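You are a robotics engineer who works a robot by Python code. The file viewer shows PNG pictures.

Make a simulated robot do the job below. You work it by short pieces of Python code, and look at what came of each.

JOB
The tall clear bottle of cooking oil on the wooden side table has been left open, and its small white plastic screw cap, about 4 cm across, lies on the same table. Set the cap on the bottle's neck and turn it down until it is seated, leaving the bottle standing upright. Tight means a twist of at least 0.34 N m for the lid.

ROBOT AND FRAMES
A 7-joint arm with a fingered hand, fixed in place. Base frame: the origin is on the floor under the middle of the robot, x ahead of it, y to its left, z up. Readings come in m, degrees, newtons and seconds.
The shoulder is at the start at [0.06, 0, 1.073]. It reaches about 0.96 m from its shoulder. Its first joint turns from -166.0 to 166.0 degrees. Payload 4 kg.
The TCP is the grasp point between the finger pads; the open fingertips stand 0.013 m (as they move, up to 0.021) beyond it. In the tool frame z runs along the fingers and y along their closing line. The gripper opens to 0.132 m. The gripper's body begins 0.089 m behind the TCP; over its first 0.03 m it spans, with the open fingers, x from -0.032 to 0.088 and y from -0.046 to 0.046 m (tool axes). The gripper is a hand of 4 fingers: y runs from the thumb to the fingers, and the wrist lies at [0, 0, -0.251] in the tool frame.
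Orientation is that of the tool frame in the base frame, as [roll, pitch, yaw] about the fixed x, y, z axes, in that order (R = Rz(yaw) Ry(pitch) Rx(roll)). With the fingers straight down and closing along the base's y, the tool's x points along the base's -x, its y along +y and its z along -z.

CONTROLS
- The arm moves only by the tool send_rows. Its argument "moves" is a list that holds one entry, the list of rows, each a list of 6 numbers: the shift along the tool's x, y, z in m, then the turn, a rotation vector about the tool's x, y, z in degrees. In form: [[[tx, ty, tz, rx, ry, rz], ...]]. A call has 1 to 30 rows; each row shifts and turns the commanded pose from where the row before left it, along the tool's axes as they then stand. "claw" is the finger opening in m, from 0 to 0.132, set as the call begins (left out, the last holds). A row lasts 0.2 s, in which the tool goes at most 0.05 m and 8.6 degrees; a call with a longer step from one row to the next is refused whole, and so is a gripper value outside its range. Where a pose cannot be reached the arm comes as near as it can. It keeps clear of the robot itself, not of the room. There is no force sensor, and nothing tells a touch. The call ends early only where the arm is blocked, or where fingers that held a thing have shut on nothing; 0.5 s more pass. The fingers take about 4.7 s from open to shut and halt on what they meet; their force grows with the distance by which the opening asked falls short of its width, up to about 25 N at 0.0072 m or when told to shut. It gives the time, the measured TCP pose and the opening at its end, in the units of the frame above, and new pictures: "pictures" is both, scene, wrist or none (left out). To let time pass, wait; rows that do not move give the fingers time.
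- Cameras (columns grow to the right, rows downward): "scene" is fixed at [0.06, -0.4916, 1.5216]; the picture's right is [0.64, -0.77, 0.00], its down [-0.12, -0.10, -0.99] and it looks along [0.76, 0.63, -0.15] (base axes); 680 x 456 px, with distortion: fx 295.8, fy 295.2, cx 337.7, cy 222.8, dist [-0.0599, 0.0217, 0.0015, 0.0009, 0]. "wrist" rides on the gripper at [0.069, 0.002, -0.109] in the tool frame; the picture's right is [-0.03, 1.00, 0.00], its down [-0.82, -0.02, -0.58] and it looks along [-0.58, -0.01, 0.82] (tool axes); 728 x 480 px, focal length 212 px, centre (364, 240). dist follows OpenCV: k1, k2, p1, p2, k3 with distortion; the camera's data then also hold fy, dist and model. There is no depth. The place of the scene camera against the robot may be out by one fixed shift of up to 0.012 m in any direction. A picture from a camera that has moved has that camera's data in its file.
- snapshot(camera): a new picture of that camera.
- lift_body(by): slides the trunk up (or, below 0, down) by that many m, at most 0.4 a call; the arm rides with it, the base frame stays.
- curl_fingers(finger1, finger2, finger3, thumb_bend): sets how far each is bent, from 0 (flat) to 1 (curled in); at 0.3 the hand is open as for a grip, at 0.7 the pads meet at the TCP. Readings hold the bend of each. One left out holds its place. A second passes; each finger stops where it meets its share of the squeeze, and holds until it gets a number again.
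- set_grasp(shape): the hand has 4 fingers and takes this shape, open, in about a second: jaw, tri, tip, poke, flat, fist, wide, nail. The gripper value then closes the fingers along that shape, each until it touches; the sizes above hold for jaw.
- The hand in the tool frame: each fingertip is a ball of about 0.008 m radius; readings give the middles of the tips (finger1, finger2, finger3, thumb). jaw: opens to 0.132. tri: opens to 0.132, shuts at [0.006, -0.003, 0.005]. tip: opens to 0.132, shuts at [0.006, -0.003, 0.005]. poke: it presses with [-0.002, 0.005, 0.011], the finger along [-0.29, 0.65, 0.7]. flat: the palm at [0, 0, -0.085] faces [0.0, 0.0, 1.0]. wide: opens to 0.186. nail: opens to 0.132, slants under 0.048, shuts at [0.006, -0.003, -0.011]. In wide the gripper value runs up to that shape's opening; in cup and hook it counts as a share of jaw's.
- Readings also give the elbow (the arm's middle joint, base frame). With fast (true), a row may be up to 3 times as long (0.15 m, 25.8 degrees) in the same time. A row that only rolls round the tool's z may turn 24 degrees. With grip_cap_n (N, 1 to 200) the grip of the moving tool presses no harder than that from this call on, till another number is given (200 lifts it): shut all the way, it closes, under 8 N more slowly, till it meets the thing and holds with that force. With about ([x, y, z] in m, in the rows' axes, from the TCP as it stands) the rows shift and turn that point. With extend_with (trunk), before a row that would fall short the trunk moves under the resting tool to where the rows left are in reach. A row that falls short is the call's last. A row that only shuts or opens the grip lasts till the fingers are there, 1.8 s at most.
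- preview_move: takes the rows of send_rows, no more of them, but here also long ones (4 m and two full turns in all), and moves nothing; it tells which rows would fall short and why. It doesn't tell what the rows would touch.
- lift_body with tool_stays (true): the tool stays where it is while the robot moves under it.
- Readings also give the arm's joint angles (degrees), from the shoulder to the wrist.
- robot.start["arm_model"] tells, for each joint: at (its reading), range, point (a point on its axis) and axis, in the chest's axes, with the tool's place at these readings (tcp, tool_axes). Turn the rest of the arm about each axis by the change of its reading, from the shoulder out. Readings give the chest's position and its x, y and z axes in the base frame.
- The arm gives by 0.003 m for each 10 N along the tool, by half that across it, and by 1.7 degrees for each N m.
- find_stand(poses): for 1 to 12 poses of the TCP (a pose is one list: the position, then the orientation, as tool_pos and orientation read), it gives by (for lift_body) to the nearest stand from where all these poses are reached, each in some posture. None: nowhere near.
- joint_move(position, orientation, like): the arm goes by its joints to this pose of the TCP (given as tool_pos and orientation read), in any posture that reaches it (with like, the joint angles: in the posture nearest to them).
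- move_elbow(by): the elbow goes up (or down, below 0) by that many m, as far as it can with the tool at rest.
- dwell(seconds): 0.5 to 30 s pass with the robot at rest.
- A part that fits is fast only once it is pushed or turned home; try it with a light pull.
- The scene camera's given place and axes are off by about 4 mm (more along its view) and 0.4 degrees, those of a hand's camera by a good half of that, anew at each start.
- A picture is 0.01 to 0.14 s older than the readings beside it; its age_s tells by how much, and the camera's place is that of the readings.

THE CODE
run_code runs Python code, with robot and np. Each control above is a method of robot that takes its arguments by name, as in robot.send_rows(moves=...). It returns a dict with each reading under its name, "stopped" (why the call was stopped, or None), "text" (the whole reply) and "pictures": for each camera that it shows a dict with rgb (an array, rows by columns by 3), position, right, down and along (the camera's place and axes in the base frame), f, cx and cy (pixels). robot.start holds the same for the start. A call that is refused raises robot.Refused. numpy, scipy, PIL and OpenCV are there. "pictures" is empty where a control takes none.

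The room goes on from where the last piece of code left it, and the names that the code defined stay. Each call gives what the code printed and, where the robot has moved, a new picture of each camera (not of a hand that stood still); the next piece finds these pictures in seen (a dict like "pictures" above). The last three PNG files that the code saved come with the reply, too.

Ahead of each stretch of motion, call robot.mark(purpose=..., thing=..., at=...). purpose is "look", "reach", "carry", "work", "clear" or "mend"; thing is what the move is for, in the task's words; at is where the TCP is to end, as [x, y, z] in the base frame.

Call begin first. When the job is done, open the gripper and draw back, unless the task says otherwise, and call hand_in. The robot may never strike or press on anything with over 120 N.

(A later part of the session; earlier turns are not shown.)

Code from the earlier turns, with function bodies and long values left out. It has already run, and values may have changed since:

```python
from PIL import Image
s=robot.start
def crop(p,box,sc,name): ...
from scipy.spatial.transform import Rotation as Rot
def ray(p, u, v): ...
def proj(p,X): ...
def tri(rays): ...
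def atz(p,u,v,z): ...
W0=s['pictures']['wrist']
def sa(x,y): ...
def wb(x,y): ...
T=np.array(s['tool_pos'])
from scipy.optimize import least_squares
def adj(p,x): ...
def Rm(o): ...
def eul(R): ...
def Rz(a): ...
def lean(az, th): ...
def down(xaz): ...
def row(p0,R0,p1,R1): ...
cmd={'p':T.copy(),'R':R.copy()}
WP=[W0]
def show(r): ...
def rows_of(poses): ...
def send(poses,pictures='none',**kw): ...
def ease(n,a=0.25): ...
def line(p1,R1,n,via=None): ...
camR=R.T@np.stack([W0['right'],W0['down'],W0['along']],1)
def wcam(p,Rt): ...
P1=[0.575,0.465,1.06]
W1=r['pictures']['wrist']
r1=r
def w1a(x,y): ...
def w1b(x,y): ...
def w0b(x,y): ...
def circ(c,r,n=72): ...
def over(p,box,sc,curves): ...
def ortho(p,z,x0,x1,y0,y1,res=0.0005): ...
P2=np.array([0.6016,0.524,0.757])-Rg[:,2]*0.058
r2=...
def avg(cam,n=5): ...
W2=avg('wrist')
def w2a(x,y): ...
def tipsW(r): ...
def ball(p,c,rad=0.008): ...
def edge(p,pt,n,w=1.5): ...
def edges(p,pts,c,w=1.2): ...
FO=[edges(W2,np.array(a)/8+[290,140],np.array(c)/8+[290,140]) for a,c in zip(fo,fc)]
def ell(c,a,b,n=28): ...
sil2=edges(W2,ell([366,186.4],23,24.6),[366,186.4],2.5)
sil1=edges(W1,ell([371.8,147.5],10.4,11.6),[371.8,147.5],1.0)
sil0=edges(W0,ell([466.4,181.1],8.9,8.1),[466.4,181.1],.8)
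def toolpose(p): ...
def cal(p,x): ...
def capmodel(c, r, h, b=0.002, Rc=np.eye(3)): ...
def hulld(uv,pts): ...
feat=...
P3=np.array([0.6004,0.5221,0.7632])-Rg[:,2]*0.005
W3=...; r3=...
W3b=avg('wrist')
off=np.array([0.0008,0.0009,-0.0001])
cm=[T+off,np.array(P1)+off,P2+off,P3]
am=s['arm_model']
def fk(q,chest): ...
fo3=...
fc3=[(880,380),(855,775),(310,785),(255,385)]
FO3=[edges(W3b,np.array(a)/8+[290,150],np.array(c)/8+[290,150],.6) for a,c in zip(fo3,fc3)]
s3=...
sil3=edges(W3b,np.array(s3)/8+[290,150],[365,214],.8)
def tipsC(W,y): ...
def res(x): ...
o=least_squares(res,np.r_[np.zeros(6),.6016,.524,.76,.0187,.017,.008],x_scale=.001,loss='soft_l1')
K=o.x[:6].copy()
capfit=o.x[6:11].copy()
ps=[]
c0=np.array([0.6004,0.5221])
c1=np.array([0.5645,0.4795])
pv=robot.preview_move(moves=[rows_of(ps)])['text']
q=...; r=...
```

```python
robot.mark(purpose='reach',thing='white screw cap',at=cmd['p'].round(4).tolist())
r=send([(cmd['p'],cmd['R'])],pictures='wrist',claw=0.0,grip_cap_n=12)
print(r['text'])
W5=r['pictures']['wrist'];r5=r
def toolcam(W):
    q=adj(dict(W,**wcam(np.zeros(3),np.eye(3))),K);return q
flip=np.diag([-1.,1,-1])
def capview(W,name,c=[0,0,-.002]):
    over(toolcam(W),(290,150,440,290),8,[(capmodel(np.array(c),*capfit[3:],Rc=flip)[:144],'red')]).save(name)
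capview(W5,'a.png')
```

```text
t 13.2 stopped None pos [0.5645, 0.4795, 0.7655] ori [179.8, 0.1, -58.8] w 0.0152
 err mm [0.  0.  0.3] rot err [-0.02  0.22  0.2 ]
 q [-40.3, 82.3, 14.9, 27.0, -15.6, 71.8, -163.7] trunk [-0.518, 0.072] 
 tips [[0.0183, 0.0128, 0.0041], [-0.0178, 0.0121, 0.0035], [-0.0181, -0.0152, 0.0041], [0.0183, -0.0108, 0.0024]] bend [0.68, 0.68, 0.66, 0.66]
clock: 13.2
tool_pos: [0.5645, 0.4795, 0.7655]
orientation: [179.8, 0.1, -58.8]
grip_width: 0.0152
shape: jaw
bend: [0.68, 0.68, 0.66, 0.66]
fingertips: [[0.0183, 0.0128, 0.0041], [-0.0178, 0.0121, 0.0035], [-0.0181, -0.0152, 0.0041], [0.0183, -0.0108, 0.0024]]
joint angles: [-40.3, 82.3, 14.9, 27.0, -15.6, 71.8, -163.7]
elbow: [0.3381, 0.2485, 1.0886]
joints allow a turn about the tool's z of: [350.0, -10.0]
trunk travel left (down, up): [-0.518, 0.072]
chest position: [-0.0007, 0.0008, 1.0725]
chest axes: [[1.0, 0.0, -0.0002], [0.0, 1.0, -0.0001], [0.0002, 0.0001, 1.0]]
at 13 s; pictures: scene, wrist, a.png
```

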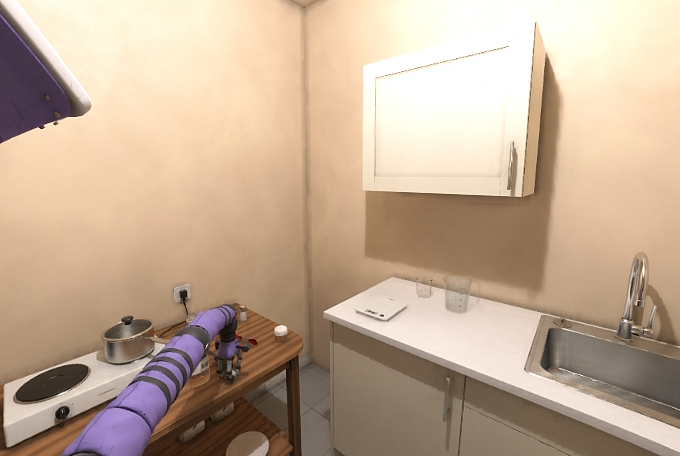

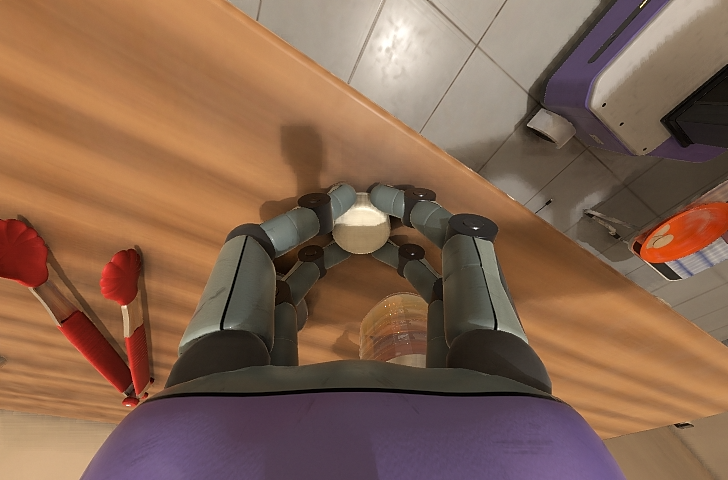

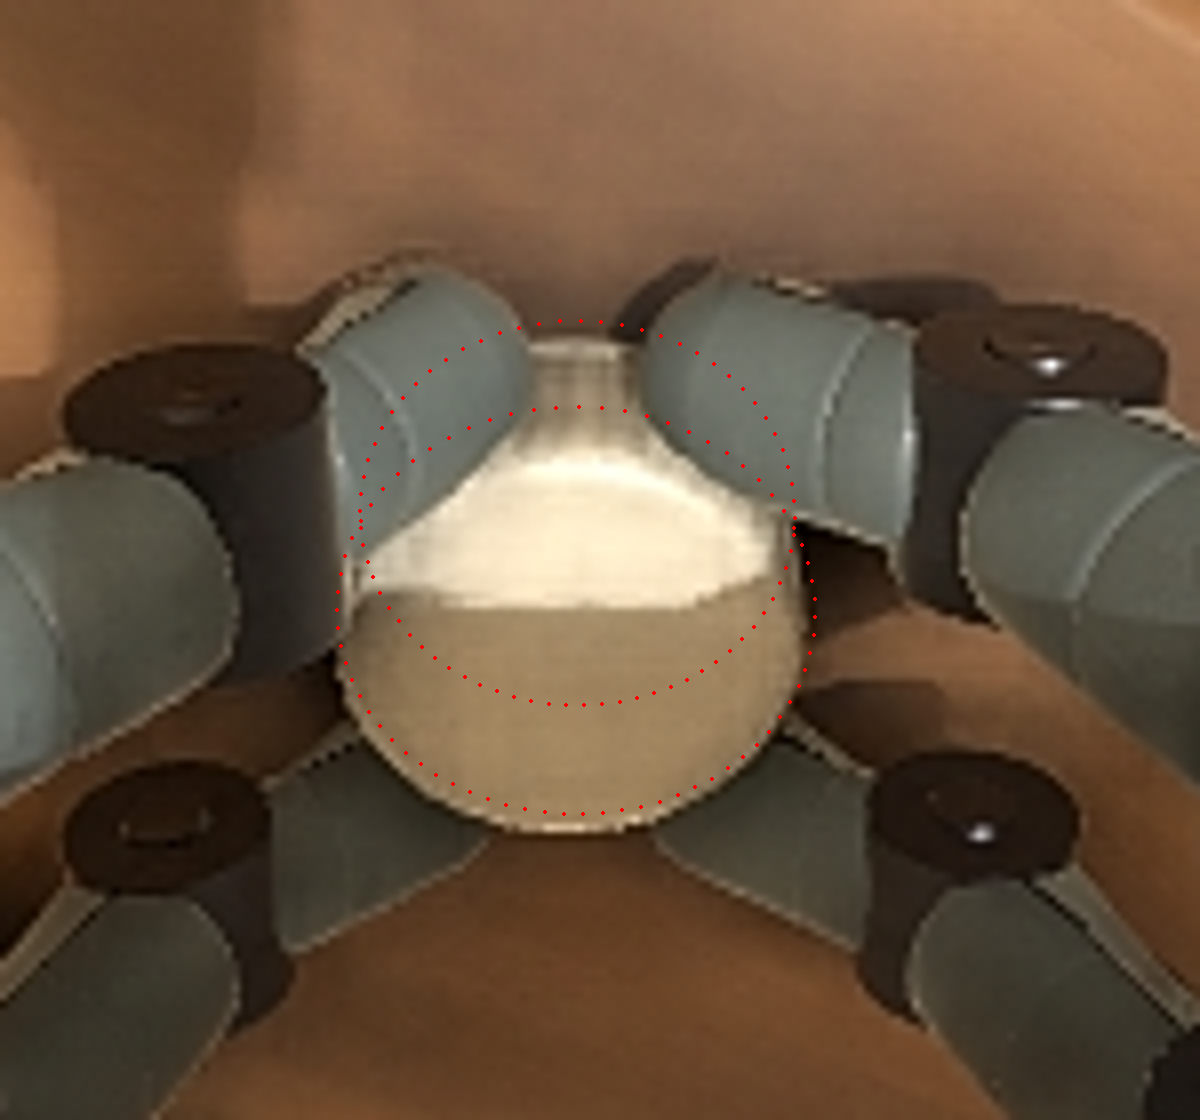

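```python
r=send([(cmd['p'],cmd['R'])]*2,pictures='wrist',claw=0.0,grip_cap_n=5)
W6=avg('wrist');r6=r
capview(W6,'a.png')
```

```text
t 14.1 stopped None pos [0.5644, 0.4795, 0.7656] ori [179.8, 0.1, -58.8] w 0.0155
 err mm [-0.1  0.   0.4] rot err [-0.02  0.22  0.2 ]
 q [-40.3, 82.2, 14.9, 27.0, -15.5, 71.9, -163.8] trunk [-0.518, 0.072] 
 tips [[0.0183, 0.0128, 0.0041], [-0.0182, 0.0141, 0.0041], [-0.0182, -0.0154, 0.0047], [0.0204, -0.0129, 0.004]] bend [0.67, 0.67, 0.66, 0.66]
at 14 s; pictures: scene, wrist, a.png
```

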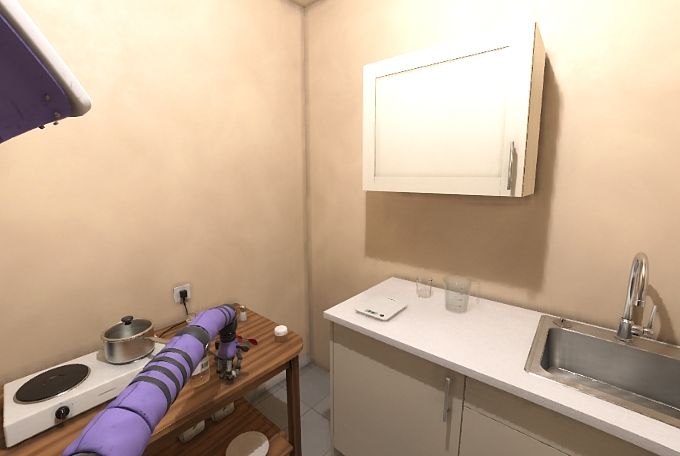

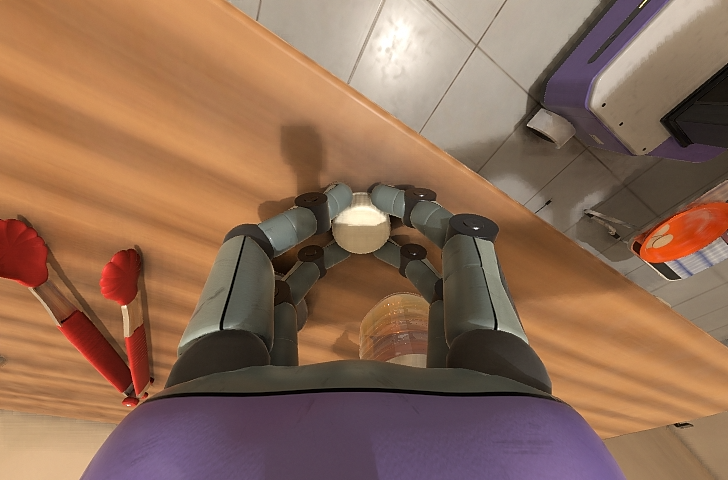

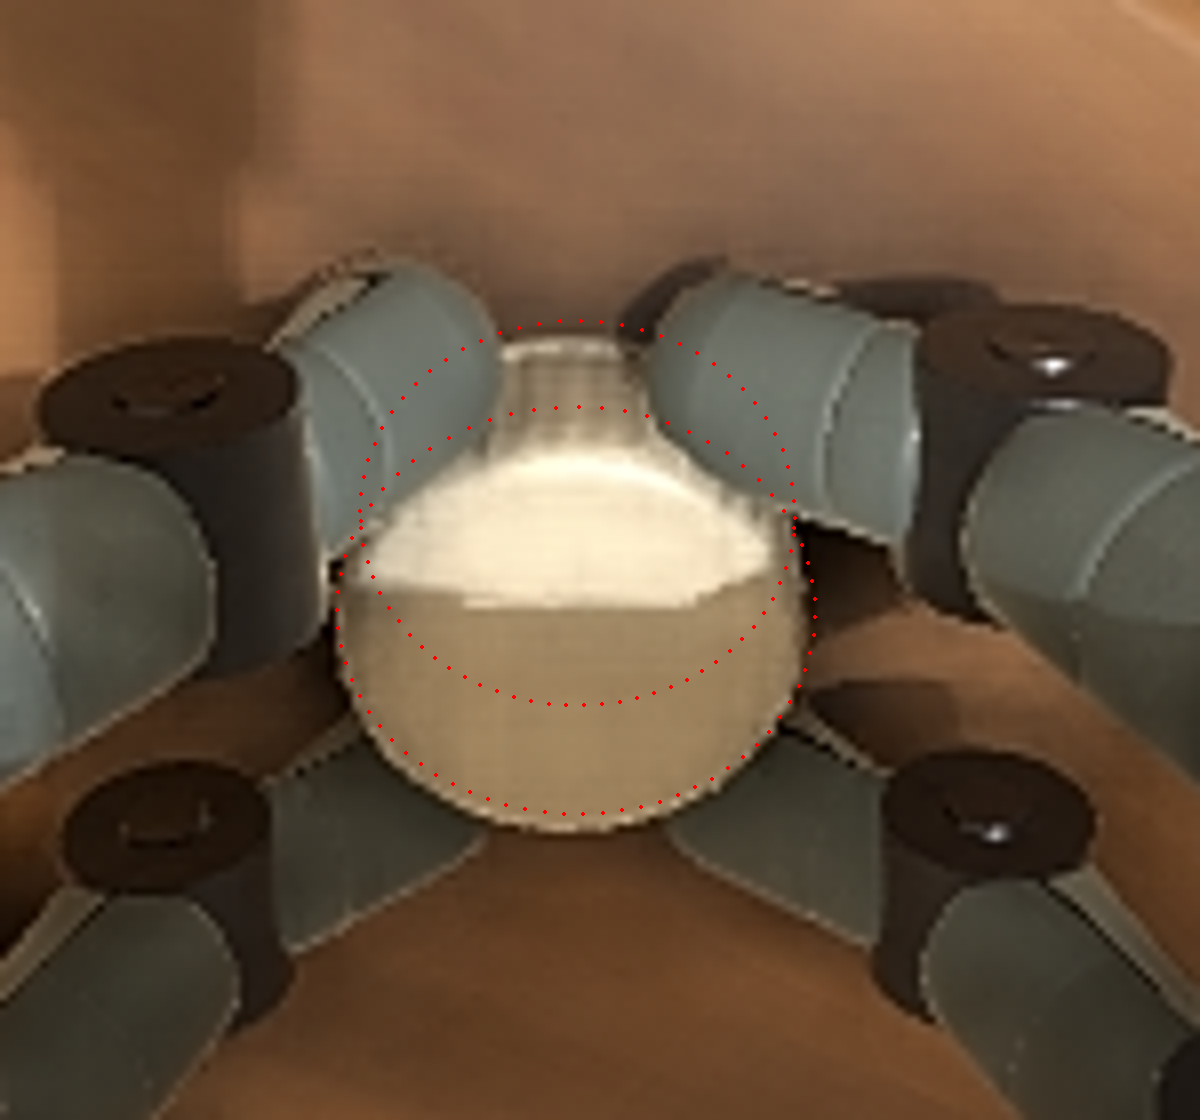

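```python
r=send([(cmd['p'],cmd['R'])],pictures='wrist',claw=0.0185,grip_cap_n=12)
W7=avg('wrist');r7=r
capview(W7,'a.png')
```

```text
t 14.7 stopped None pos [0.5644, 0.4794, 0.7655] ori [179.8, 0.1, -58.8] w 0.0183
 err mm [-0.1 -0.1  0.3] rot err [-0.02  0.22  0.2 ]
 q [-40.3, 82.3, 14.9, 27.0, -15.6, 71.9, -163.8] trunk [-0.518, 0.072] 
 tips [[0.0182, 0.0149, 0.0047], [-0.0186, 0.0165, 0.0041], [-0.018, -0.0167, 0.0058], [0.0206, -0.0155, 0.0039]] bend [0.66, 0.66, 0.65, 0.65]
at 15 s; pictures: scene, wrist, a.png
```

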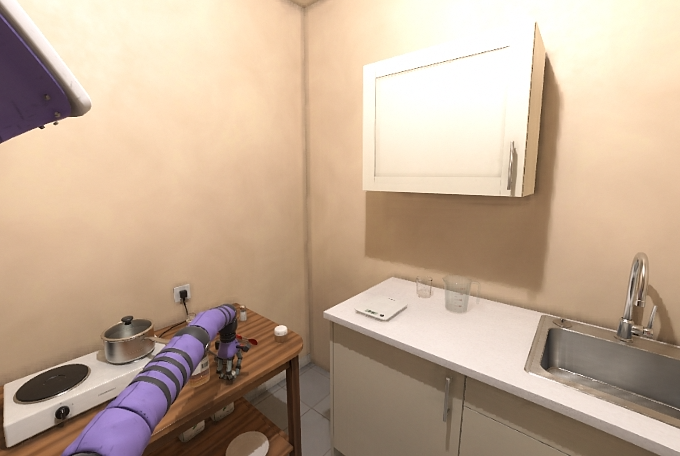

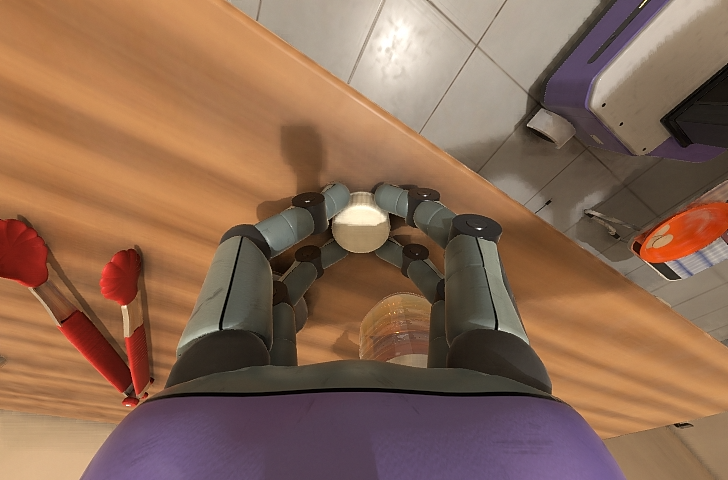

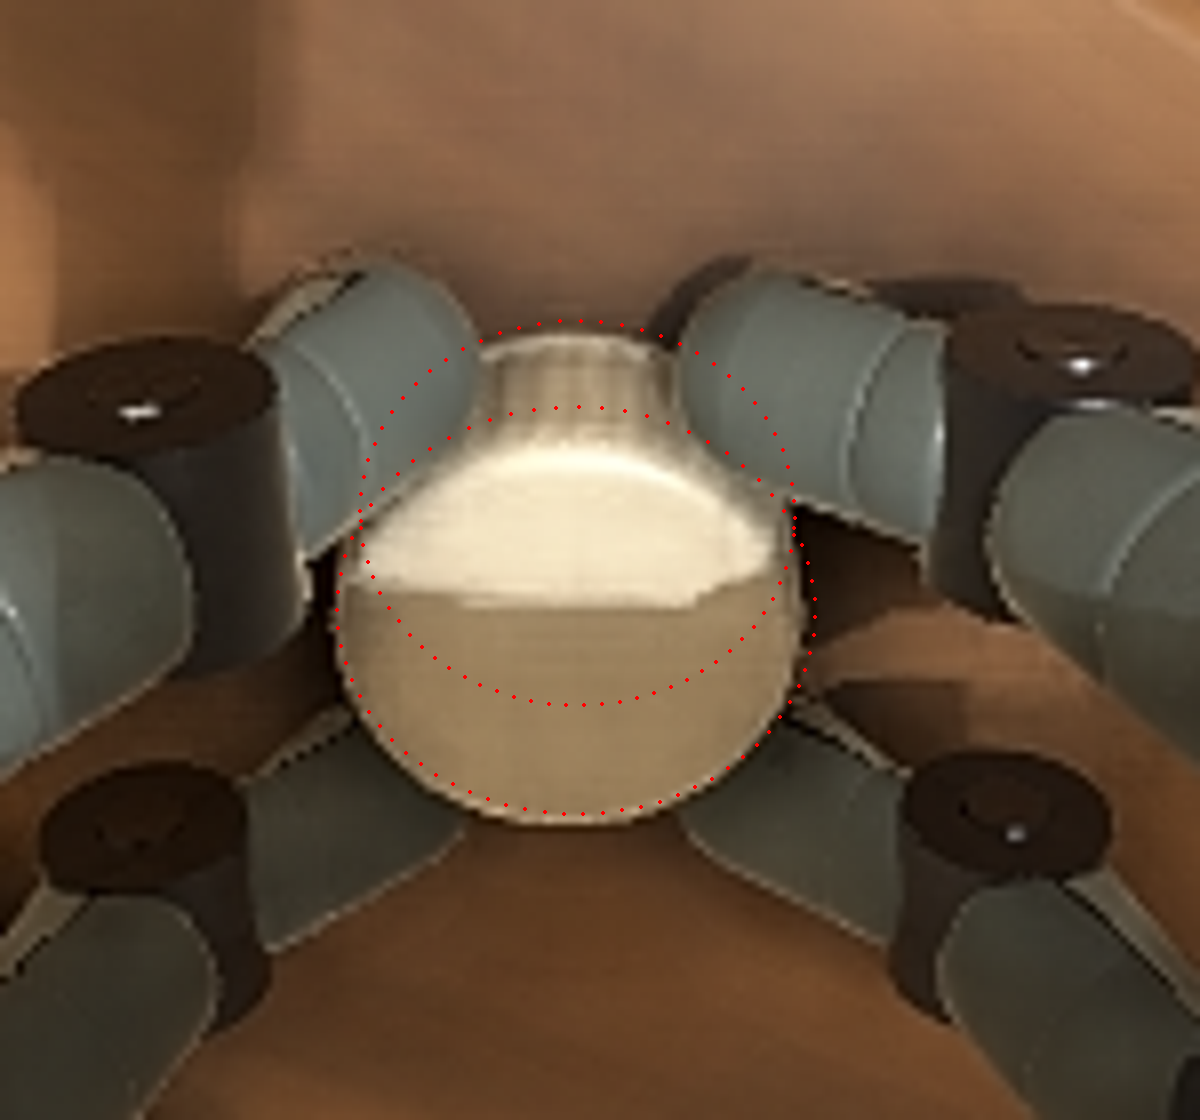

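```python
robot.mark(purpose='carry',thing='white screw cap',at=[0.471,0.5617,1.03])
r=robot.lift_body(by=0.072);print(r['text'])
cmd['p']=cmd['p']+[0,0,0.072];show(r);r8=r
W8=avg('wrist');capview(W8,'a.png')
```

```text
clock: 16.7
tool_pos: [0.5637, 0.4798, 0.8376]
orientation: [179.8, 0.1, -58.8]
grip_width: 0.0193
shape: jaw
bend: [0.66, 0.66, 0.65, 0.65]
fingertips: [[0.0177, 0.0147, 0.0039], [-0.0186, 0.0165, 0.0041], [-0.0176, -0.0172, 0.0038], [0.0206, -0.0155, 0.0039]]
joint angles: [-40.5, 82.2, 13.9, 26.7, -14.5, 72.1, -164.1]
elbow: [0.3359, 0.2519, 1.1552]
trunk travel left (down, up): [-0.59, 0.0]
chest position: [0.0004, 0.0003, 1.143]
chest axes: [[1.0, 0.0, -0.0001], [0.0, 1.0, 0.0], [0.0001, 0.0, 1.0]]
t 16.7 stopped None pos [0.5637, 0.4798, 0.8376] ori [179.8, 0.1, -58.8] w 0.0193
 err mm [-0.8  0.3  0.4] rot err [-0.02  0.22  0.2 ]
 q [-40.5, 82.2, 13.9, 26.7, -14.5, 72.1, -164.1] trunk [-0.59, 0.0] 
 tips [[0.0177, 0.0147, 0.0039], [-0.0186, 0.0165, 0.0041], [-0.0176, -0.0172, 0.0038], [0.0206, -0.0155, 0.0039]] bend [0.66, 0.66, 0.65, 0.65]
at 17 s; pictures: scene, wrist, a.png
```

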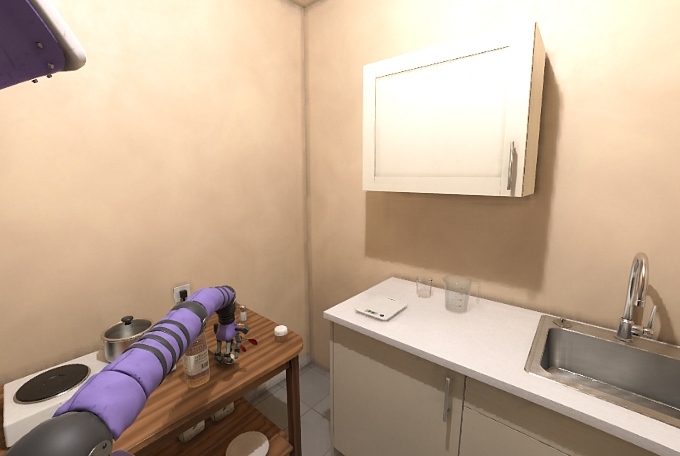

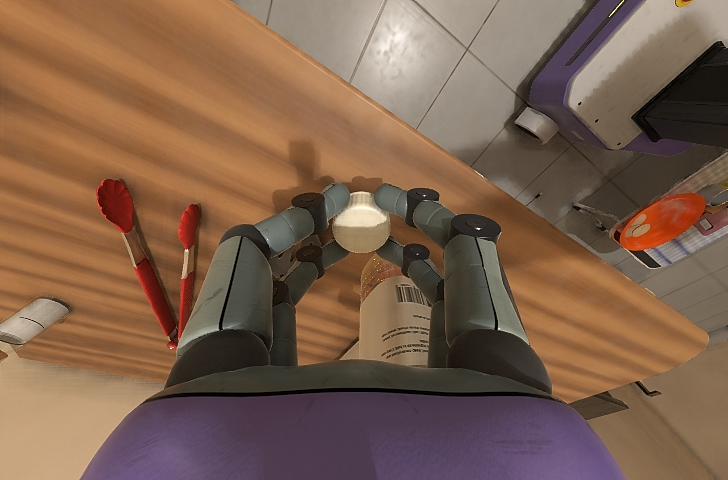

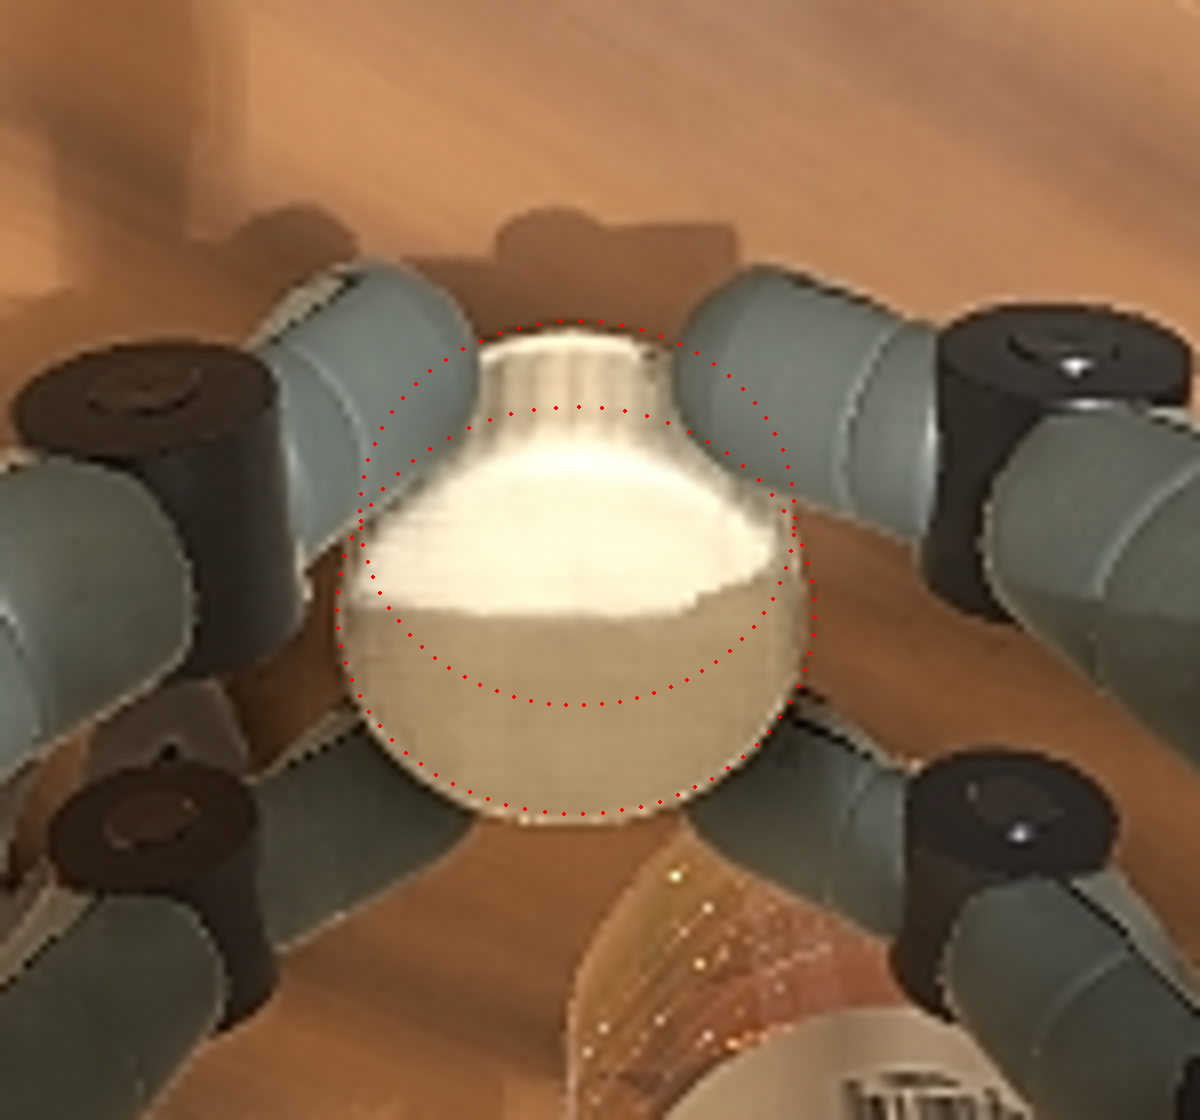

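```python
NK=np.array([0.4709,0.5615]);AZ=np.degrees(np.arctan2(NK[1],NK[0]-.06))
capB=np.array([-0.0005,-0.0003,0.015])
def minlean(c,L=0.266,reach=0.699):
    for th in np.arange(0,10,.05):
        az=np.degrees(np.arctan2(c[1],c[0]-.06));w=c-L*(lean(az,th)@[0,0,-1])
        if np.linalg.norm(w-[.06,0,1.144])<=reach:return az,th
c0=cmd['p']+cmd['R']@capB;c1=np.r_[NK,1.035];cv_=np.array([0.548,0.482,1.085])
ps=[]
for u in ease(14):
    c=(1-u)**2*c0+2*u*(1-u)*cv_+u*u*c1
    az,th=minlean(c);th=max(th,3.3*u);Ru=lean(az,th)@down(301+12*u)
    ps.append((c-Ru@capB,Ru))
print(th)
pv=robot.preview_move(moves=[rows_of(ps)])['text'];print(pv)
for th in(0.5,1,1.25,1.5,1.75,2):
    Ru=lean(AZ,th)@down(310);print(th,robot.preview_move(moves=[rows_of(ps+[(np.r_[NK,1.007]-Ru@capB,Ru)])])['text'][:100])
if pv.startswith('every'):
    robot.mark(purpose='carry',thing='white screw cap',at=[0.471,0.5615,1.03])
    r=send(ps,pictures='both');r9=r
    W9=avg('wrist');q=cal(W9,K);print(toolpose(W9)[0]-cmd['p'])
    over(q,(310,150,420,270),10,[(circ(np.r_[NK,1.003],.0195),'red'),(circ(np.r_[NK,1.0224],.0152),'blue')]).save('a.png')
    crop(W9,(310,150,420,270),10,'b.png')
```

```text
3.3
every row is in reach
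fingertips at the last pose, as now bent (base frame): [[0.472, 0.537, 1.044], [0.446, 0.563, 1.046], [0.47, 0.585, 1.047], [0.495, 0.556, 1.047]]
0.5 every row is in reach
fingertips at the last pose, as now bent (base frame): [[0.471, 0.537, 1.017],
1 every row is in reach
fingertips at the last pose, as now bent (base frame): [[0.471, 0.537, 1.017],
1.25 every row is in reach
fingertips at the last pose, as now bent (base frame): [[0.47, 0.537, 1.017], 
1.5 every row is in reach
fingertips at the last pose, as now bent (base frame): [[0.471, 0.537, 1.017],
1.75 every row is in reach
fingertips at the last pose, as now bent (base frame): [[0.47, 0.537, 1.017], 
2 every row is in reach
fingertips at the last pose, as now bent (base frame): [[0.47, 0.537, 1.017], 
t 20.2 stopped None pos [0.4707, 0.5599, 1.0504] ori [-177.0, 0.5, -47.0] w 0.0178
 err mm [ 0.2 -0.3  0.4] rot err [-0.25  0.1  -0.02]
 q [-50.1, 64.8, 17.1, 26.7, -15.8, 86.5, -165.3] trunk [-0.59, 0.0] 
 tips [[0.018, 0.0139, 0.0044], [-0.018, 0.0151, 0.0023], [-0.0174, -0.0175, 0.0051], [0.0198, -0.0144, 0.0047]] bend [0.66, 0.66, 0.65, 0.65]
[ 0.0001  0.0018 -0.0004]
at 20 s; pictures: scene, wrist, a.png, b.png
```

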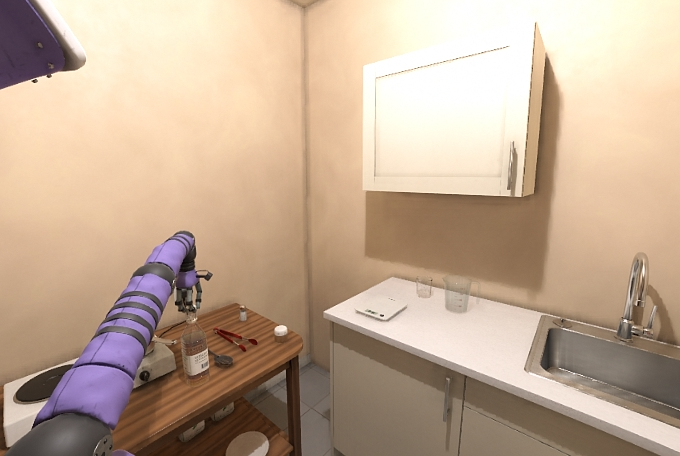

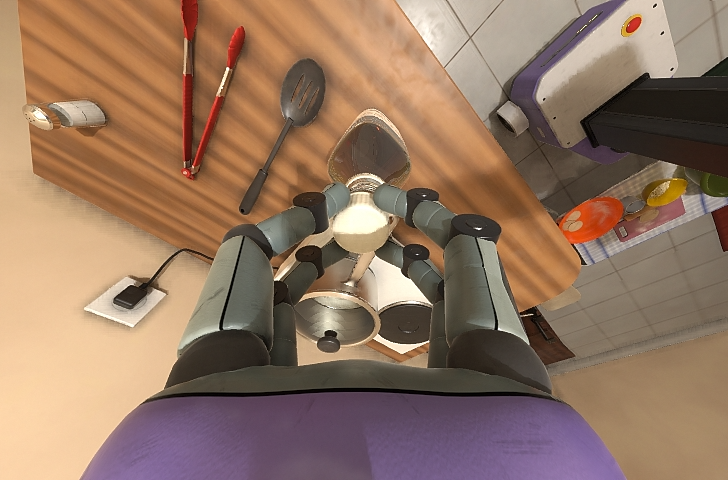

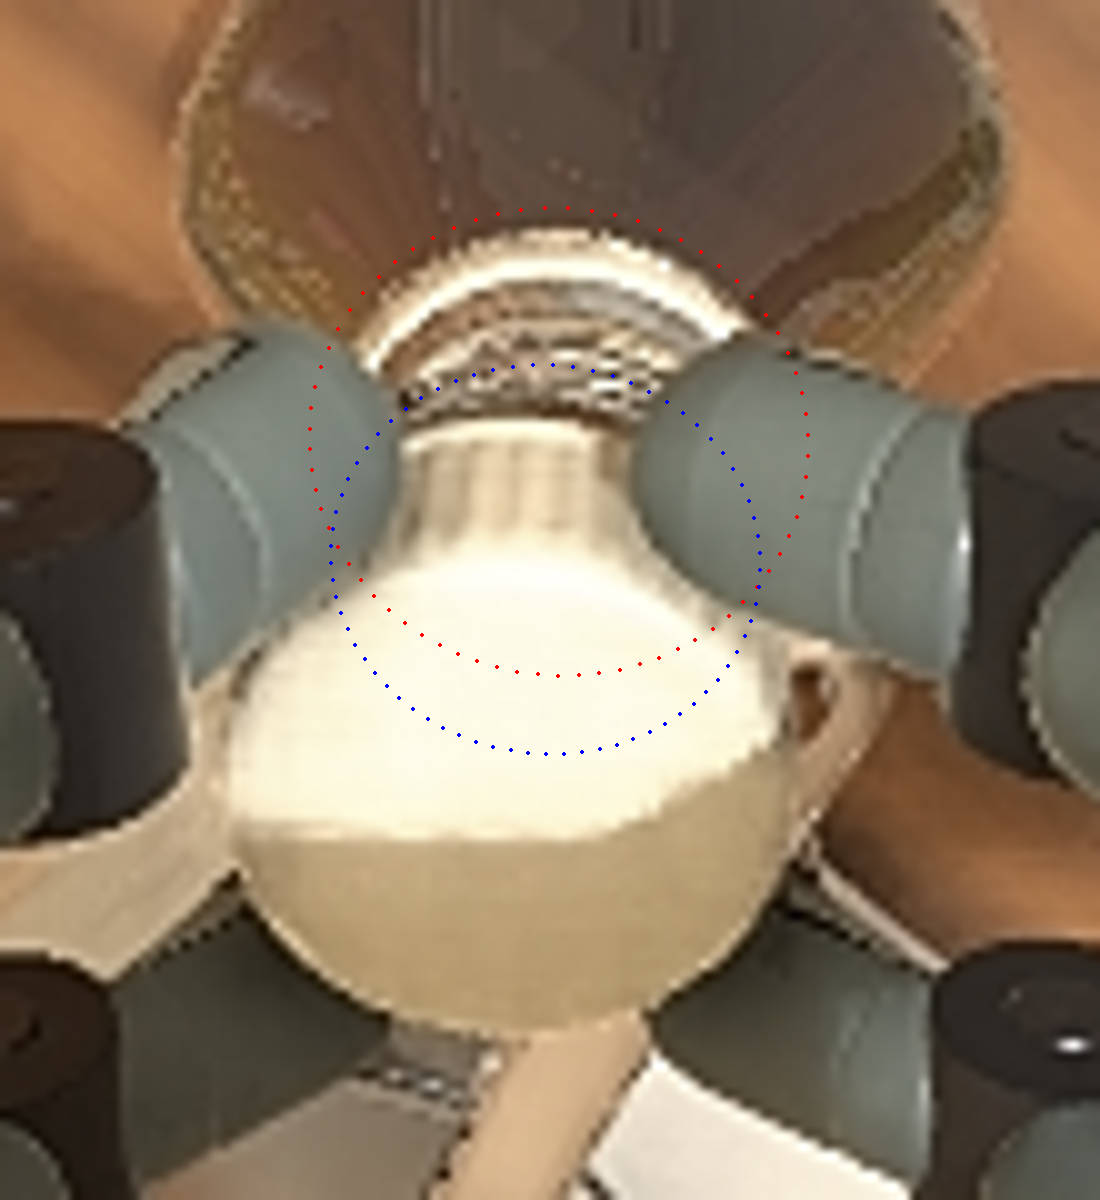

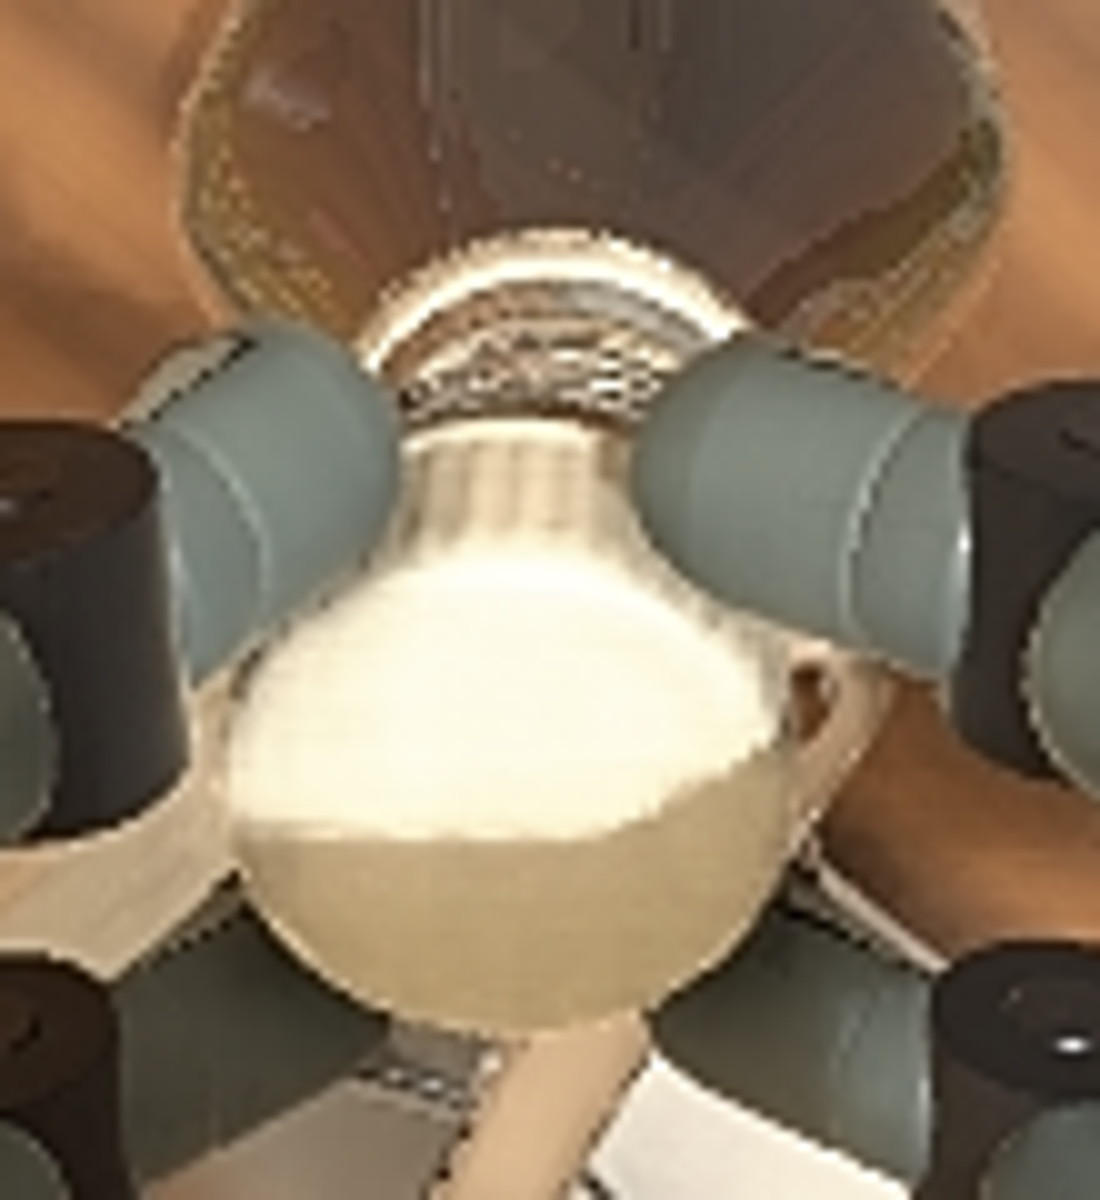

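```python
def best(W,rr,c):
    tp,Rt=toolpose(W);p=(tp+np.array(rr['tool_pos'])+2*np.array(c))/4
    return cal(dict(W,**wcam(p,Rt)),K)
B0,B1,B9=best(W0,s,cm[0]),best(W1,r1,cm[1]),best(W9,r9,cmd['p'])
g0=np.array([(205,520),(235,430),(300,340),(390,275),(480,235),(590,215),(680,240),(215,610),(260,660),(340,675)])/14+[570,115]
g1=np.array([(350,290),(375,230),(440,192),(540,178),(640,190),(720,225),(770,280),(783,340),(362,360)])/13+[380,270]
g9=np.array([(365,345),(392,298),(440,258),(500,234),(560,227),(620,234),(680,260),(725,300)])/10+[310,150]
g0=edges(W0,g0,[602.6,147],.6);g1=edges(W1,g1,[423.5,295],.6);g9=edges(W9,g9,[366,194],.6)
def ringm(x):return np.vstack([circ(x[:3],x[3]),circ(x[:3]-[0,0,.003],x[3])])
def res(x):return np.concatenate([hulld(proj(B,ringm(x)),g) for B,g in((B0,g0),(B1,g1),(B9,g9))])
o=least_squares(res,np.r_[NK,1.004,.019],x_scale=.001);print(o.x,o.fun.round(1),np.sqrt(np.diag(np.linalg.inv(o.jac.T@o.jac)))*.4)
RG=o.x
cv=[(ringm(RG),'red'),(circ(np.r_[RG[:2],1.0224],.015),'blue')]
Image.fromarray(np.hstack([np.array(over(B,b,9,cv)) for B,b in((B0,(578,118,638,178)),(B1,(394,270,454,330)),(B9,(336,160,396,220)))])).save('a.png')
capview(W9,'b.png',[-.0005,-.0003,-.0025])
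print(tri([ray(B1,*feat['mouth'][0][1:]),ray(B0,*feat['mouth'][1][1:])]))
for z in(1.022,1.014,1.007):
  for th in(0,0.5,1,1.5):
    Ru=lean(AZ,th)@down(312);print(z,th,robot.preview_move(moves=[rows_of([(np.r_[NK,z]-Ru@capB,Ru)])])['text'][:90].split('\n')[0])
```

```text
[0.4707 0.5611 1.004  0.0181] [-0.   0.2  1.2  0.8  0.2 -0.2 -0.2  0.7  1.3  1.2  0.5  1.1 -0.1 -0.6
 -0.6 -0.4 -0.4 -0.1  0.5 -0.9 -1.1 -0.6 -0.3 -0.1 -0.   0.2 -0.2] [0.0001 0.0002 0.0003 0.0001]
(array([0.4711, 0.5603, 1.0224]), [0.0003, 0.0003])
1.022 0 would fall short: row 1 (row 1: the arm is stretched; short by 0.005 m and 1.0 degrees; no
1.022 0.5 every row is in reach
1.022 1 every row is in reach
1.022 1.5 every row is in reach
1.014 0 would fall short: row 1 (row 1: the arm is stretched; short by 0.005 m and 1.0 degrees; no
1.014 0.5 every row is in reach
1.014 1 every row is in reach
1.014 1.5 every row is in reach
1.007 0 every row is in reach
1.007 0.5 every row is in reach
1.007 1 every row is in reach
1.007 1.5 every row is in reach
at 20 s; pictures: scene, wrist, a.png, b.png
```

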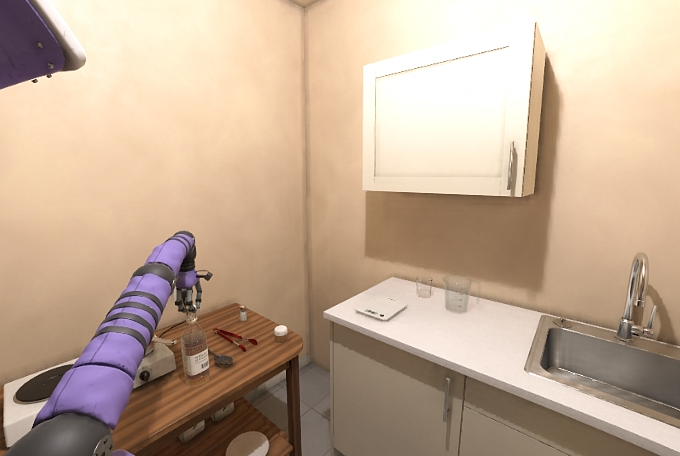

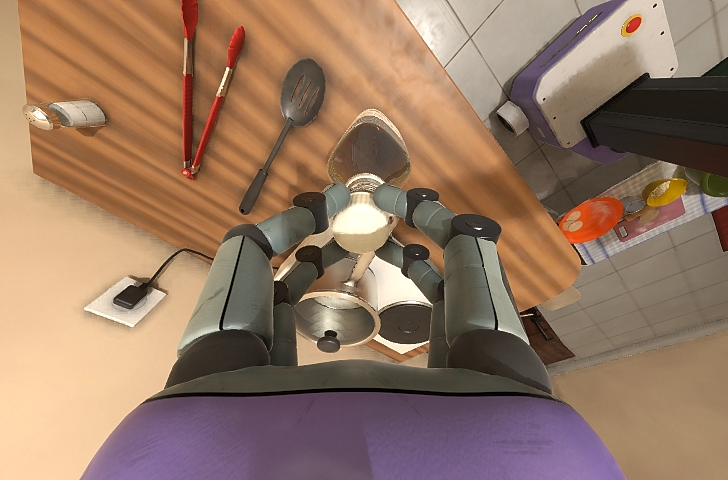

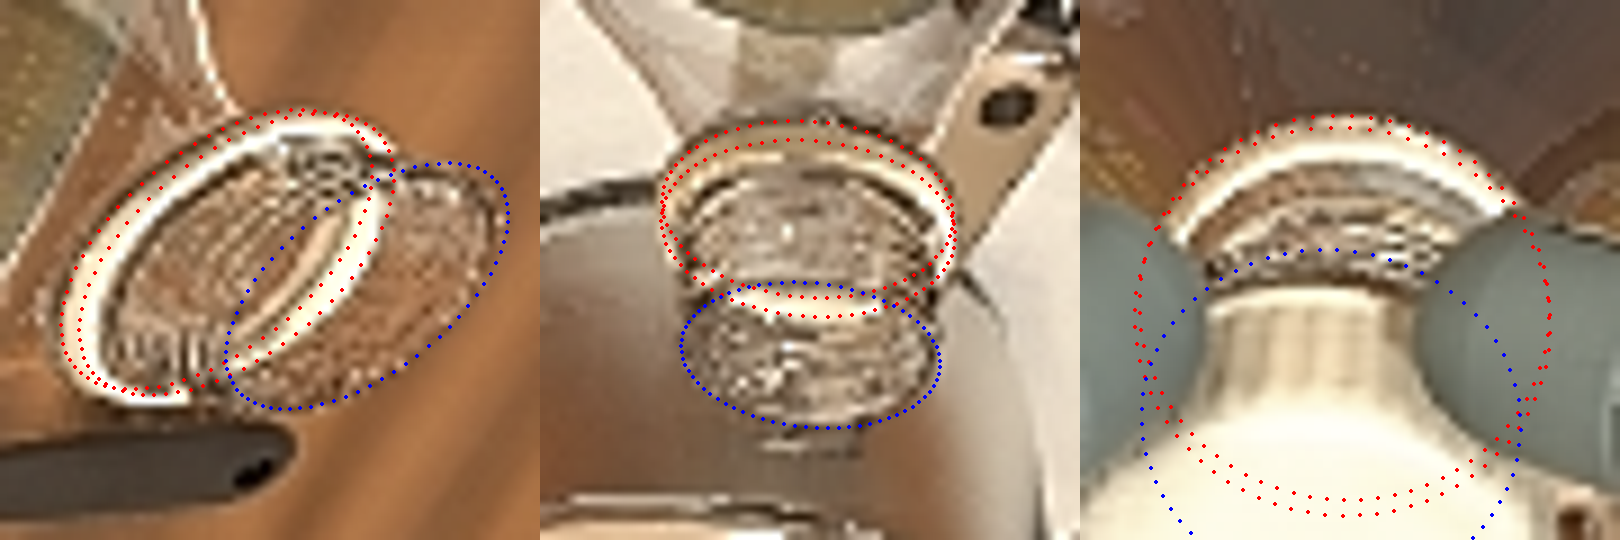

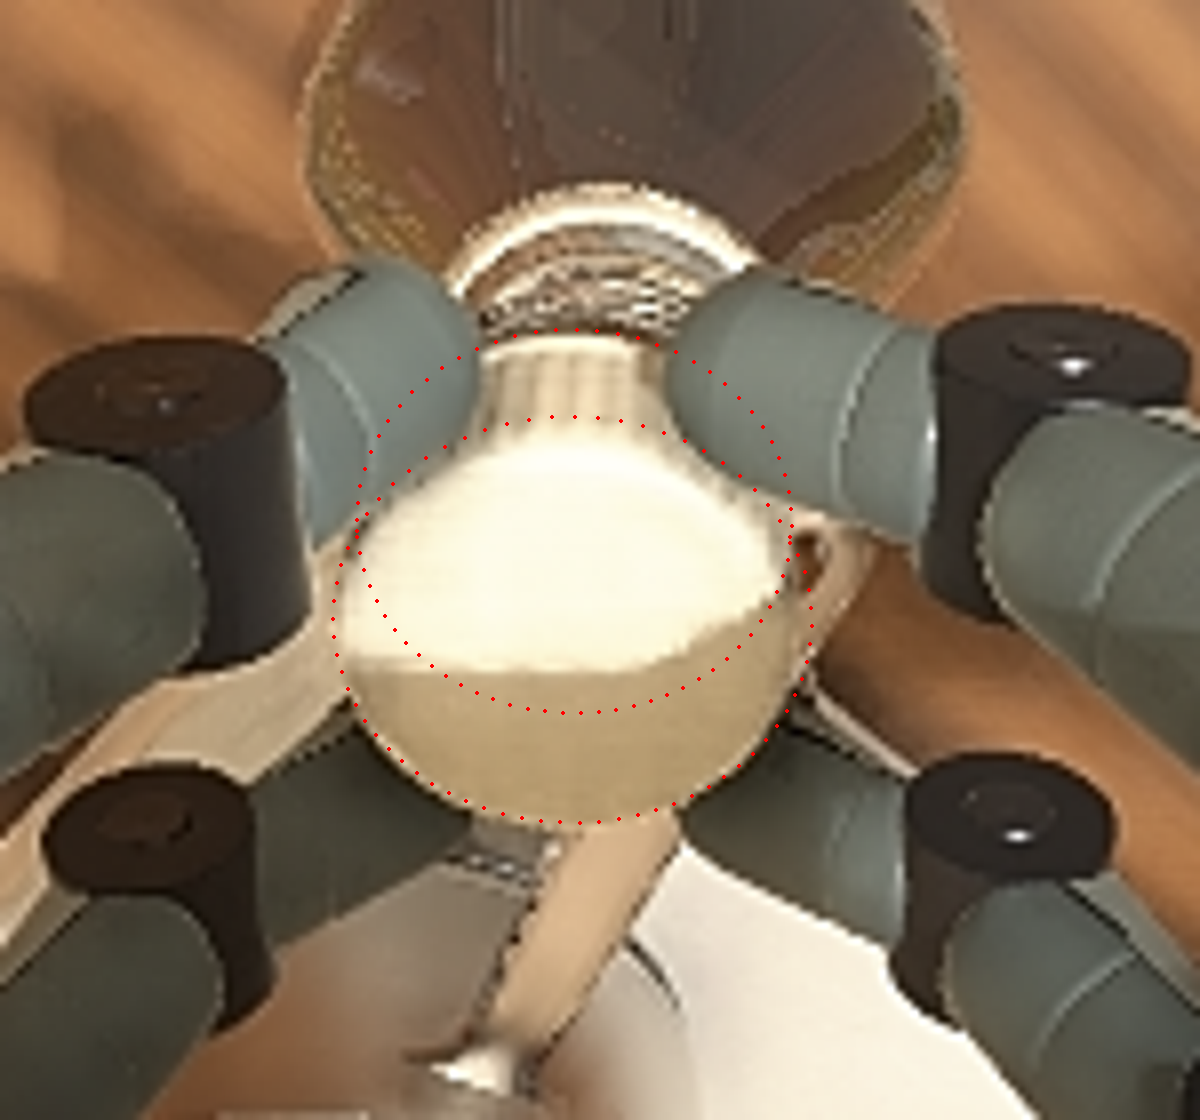

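```python
NK=np.array([0.4708,0.5610])
Sref=avg('scene')
ps=[]
for u in ease(8):
    z=1.035+(1.009-1.035)*u;th=3.3+(1.45-3.3)*min(1,u*1.15)
    Ru=lean(AZ,th)@down(313+2*u);ps.append((np.r_[NK,z]-Ru@capB,Ru))
    print(round(np.linalg.norm(ps[-1][0]-.251*Ru[:,2]-[.06,0,1.144]),4),end=' ')
robot.mark(purpose='carry',thing='white screw cap',at=ps[-1][0].round(4).tolist())
r=send(ps,pictures='both');r10=r
W10=avg('wrist');print(toolpose(W10)[0]-cmd['p'])
def look(W,r,c=[-.0005,-.0003,-.0025]):
    B=best(W,r,cmd['p']);tp,Rt=toolpose(W);p=(tp+np.array(r['tool_pos'])+2*cmd['p'])/4
    cp=capmodel(np.array(c),*capfit[3:],Rc=flip)[:144]@Rt.T+p
    over(B,(300,150,430,280),8,[(cp,'red'),(circ(RG[:3]-[0,0,.003],RG[3]),'blue')]).save('a.png')
    S=avg('scene')
    Image.fromarray(np.hstack([np.array(over(x,(165,285,225,395),9,[])) for x in(Sref,S)])).save('b.png');return S
S10=look(W10,r)
```

```text
0.6976 0.6981 0.6988 0.6995 0.7003 0.701 0.7008 0.7006 t 22.3 stopped None pos [0.4709, 0.5604, 1.0245] ori [-178.5, 0.4, -45.2] w 0.0181
 err mm [0.2 0.3 0.5] rot err [ 0.17  0.08 -0.2 ]
 q [-50.5, 68.6, 17.2, 23.2, -16.0, 87.6, -167.6] trunk [-0.59, 0.0] 
 tips [[0.0186, 0.0159, 0.0053], [-0.017, 0.0168, 0.0053], [-0.0179, -0.015, 0.0043], [0.0188, -0.0125, 0.0043]] bend [0.66, 0.65, 0.66, 0.65]
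[-0.      0.0025  0.0002]
at 22 s; pictures: scene, wrist, a.png, b.png
```

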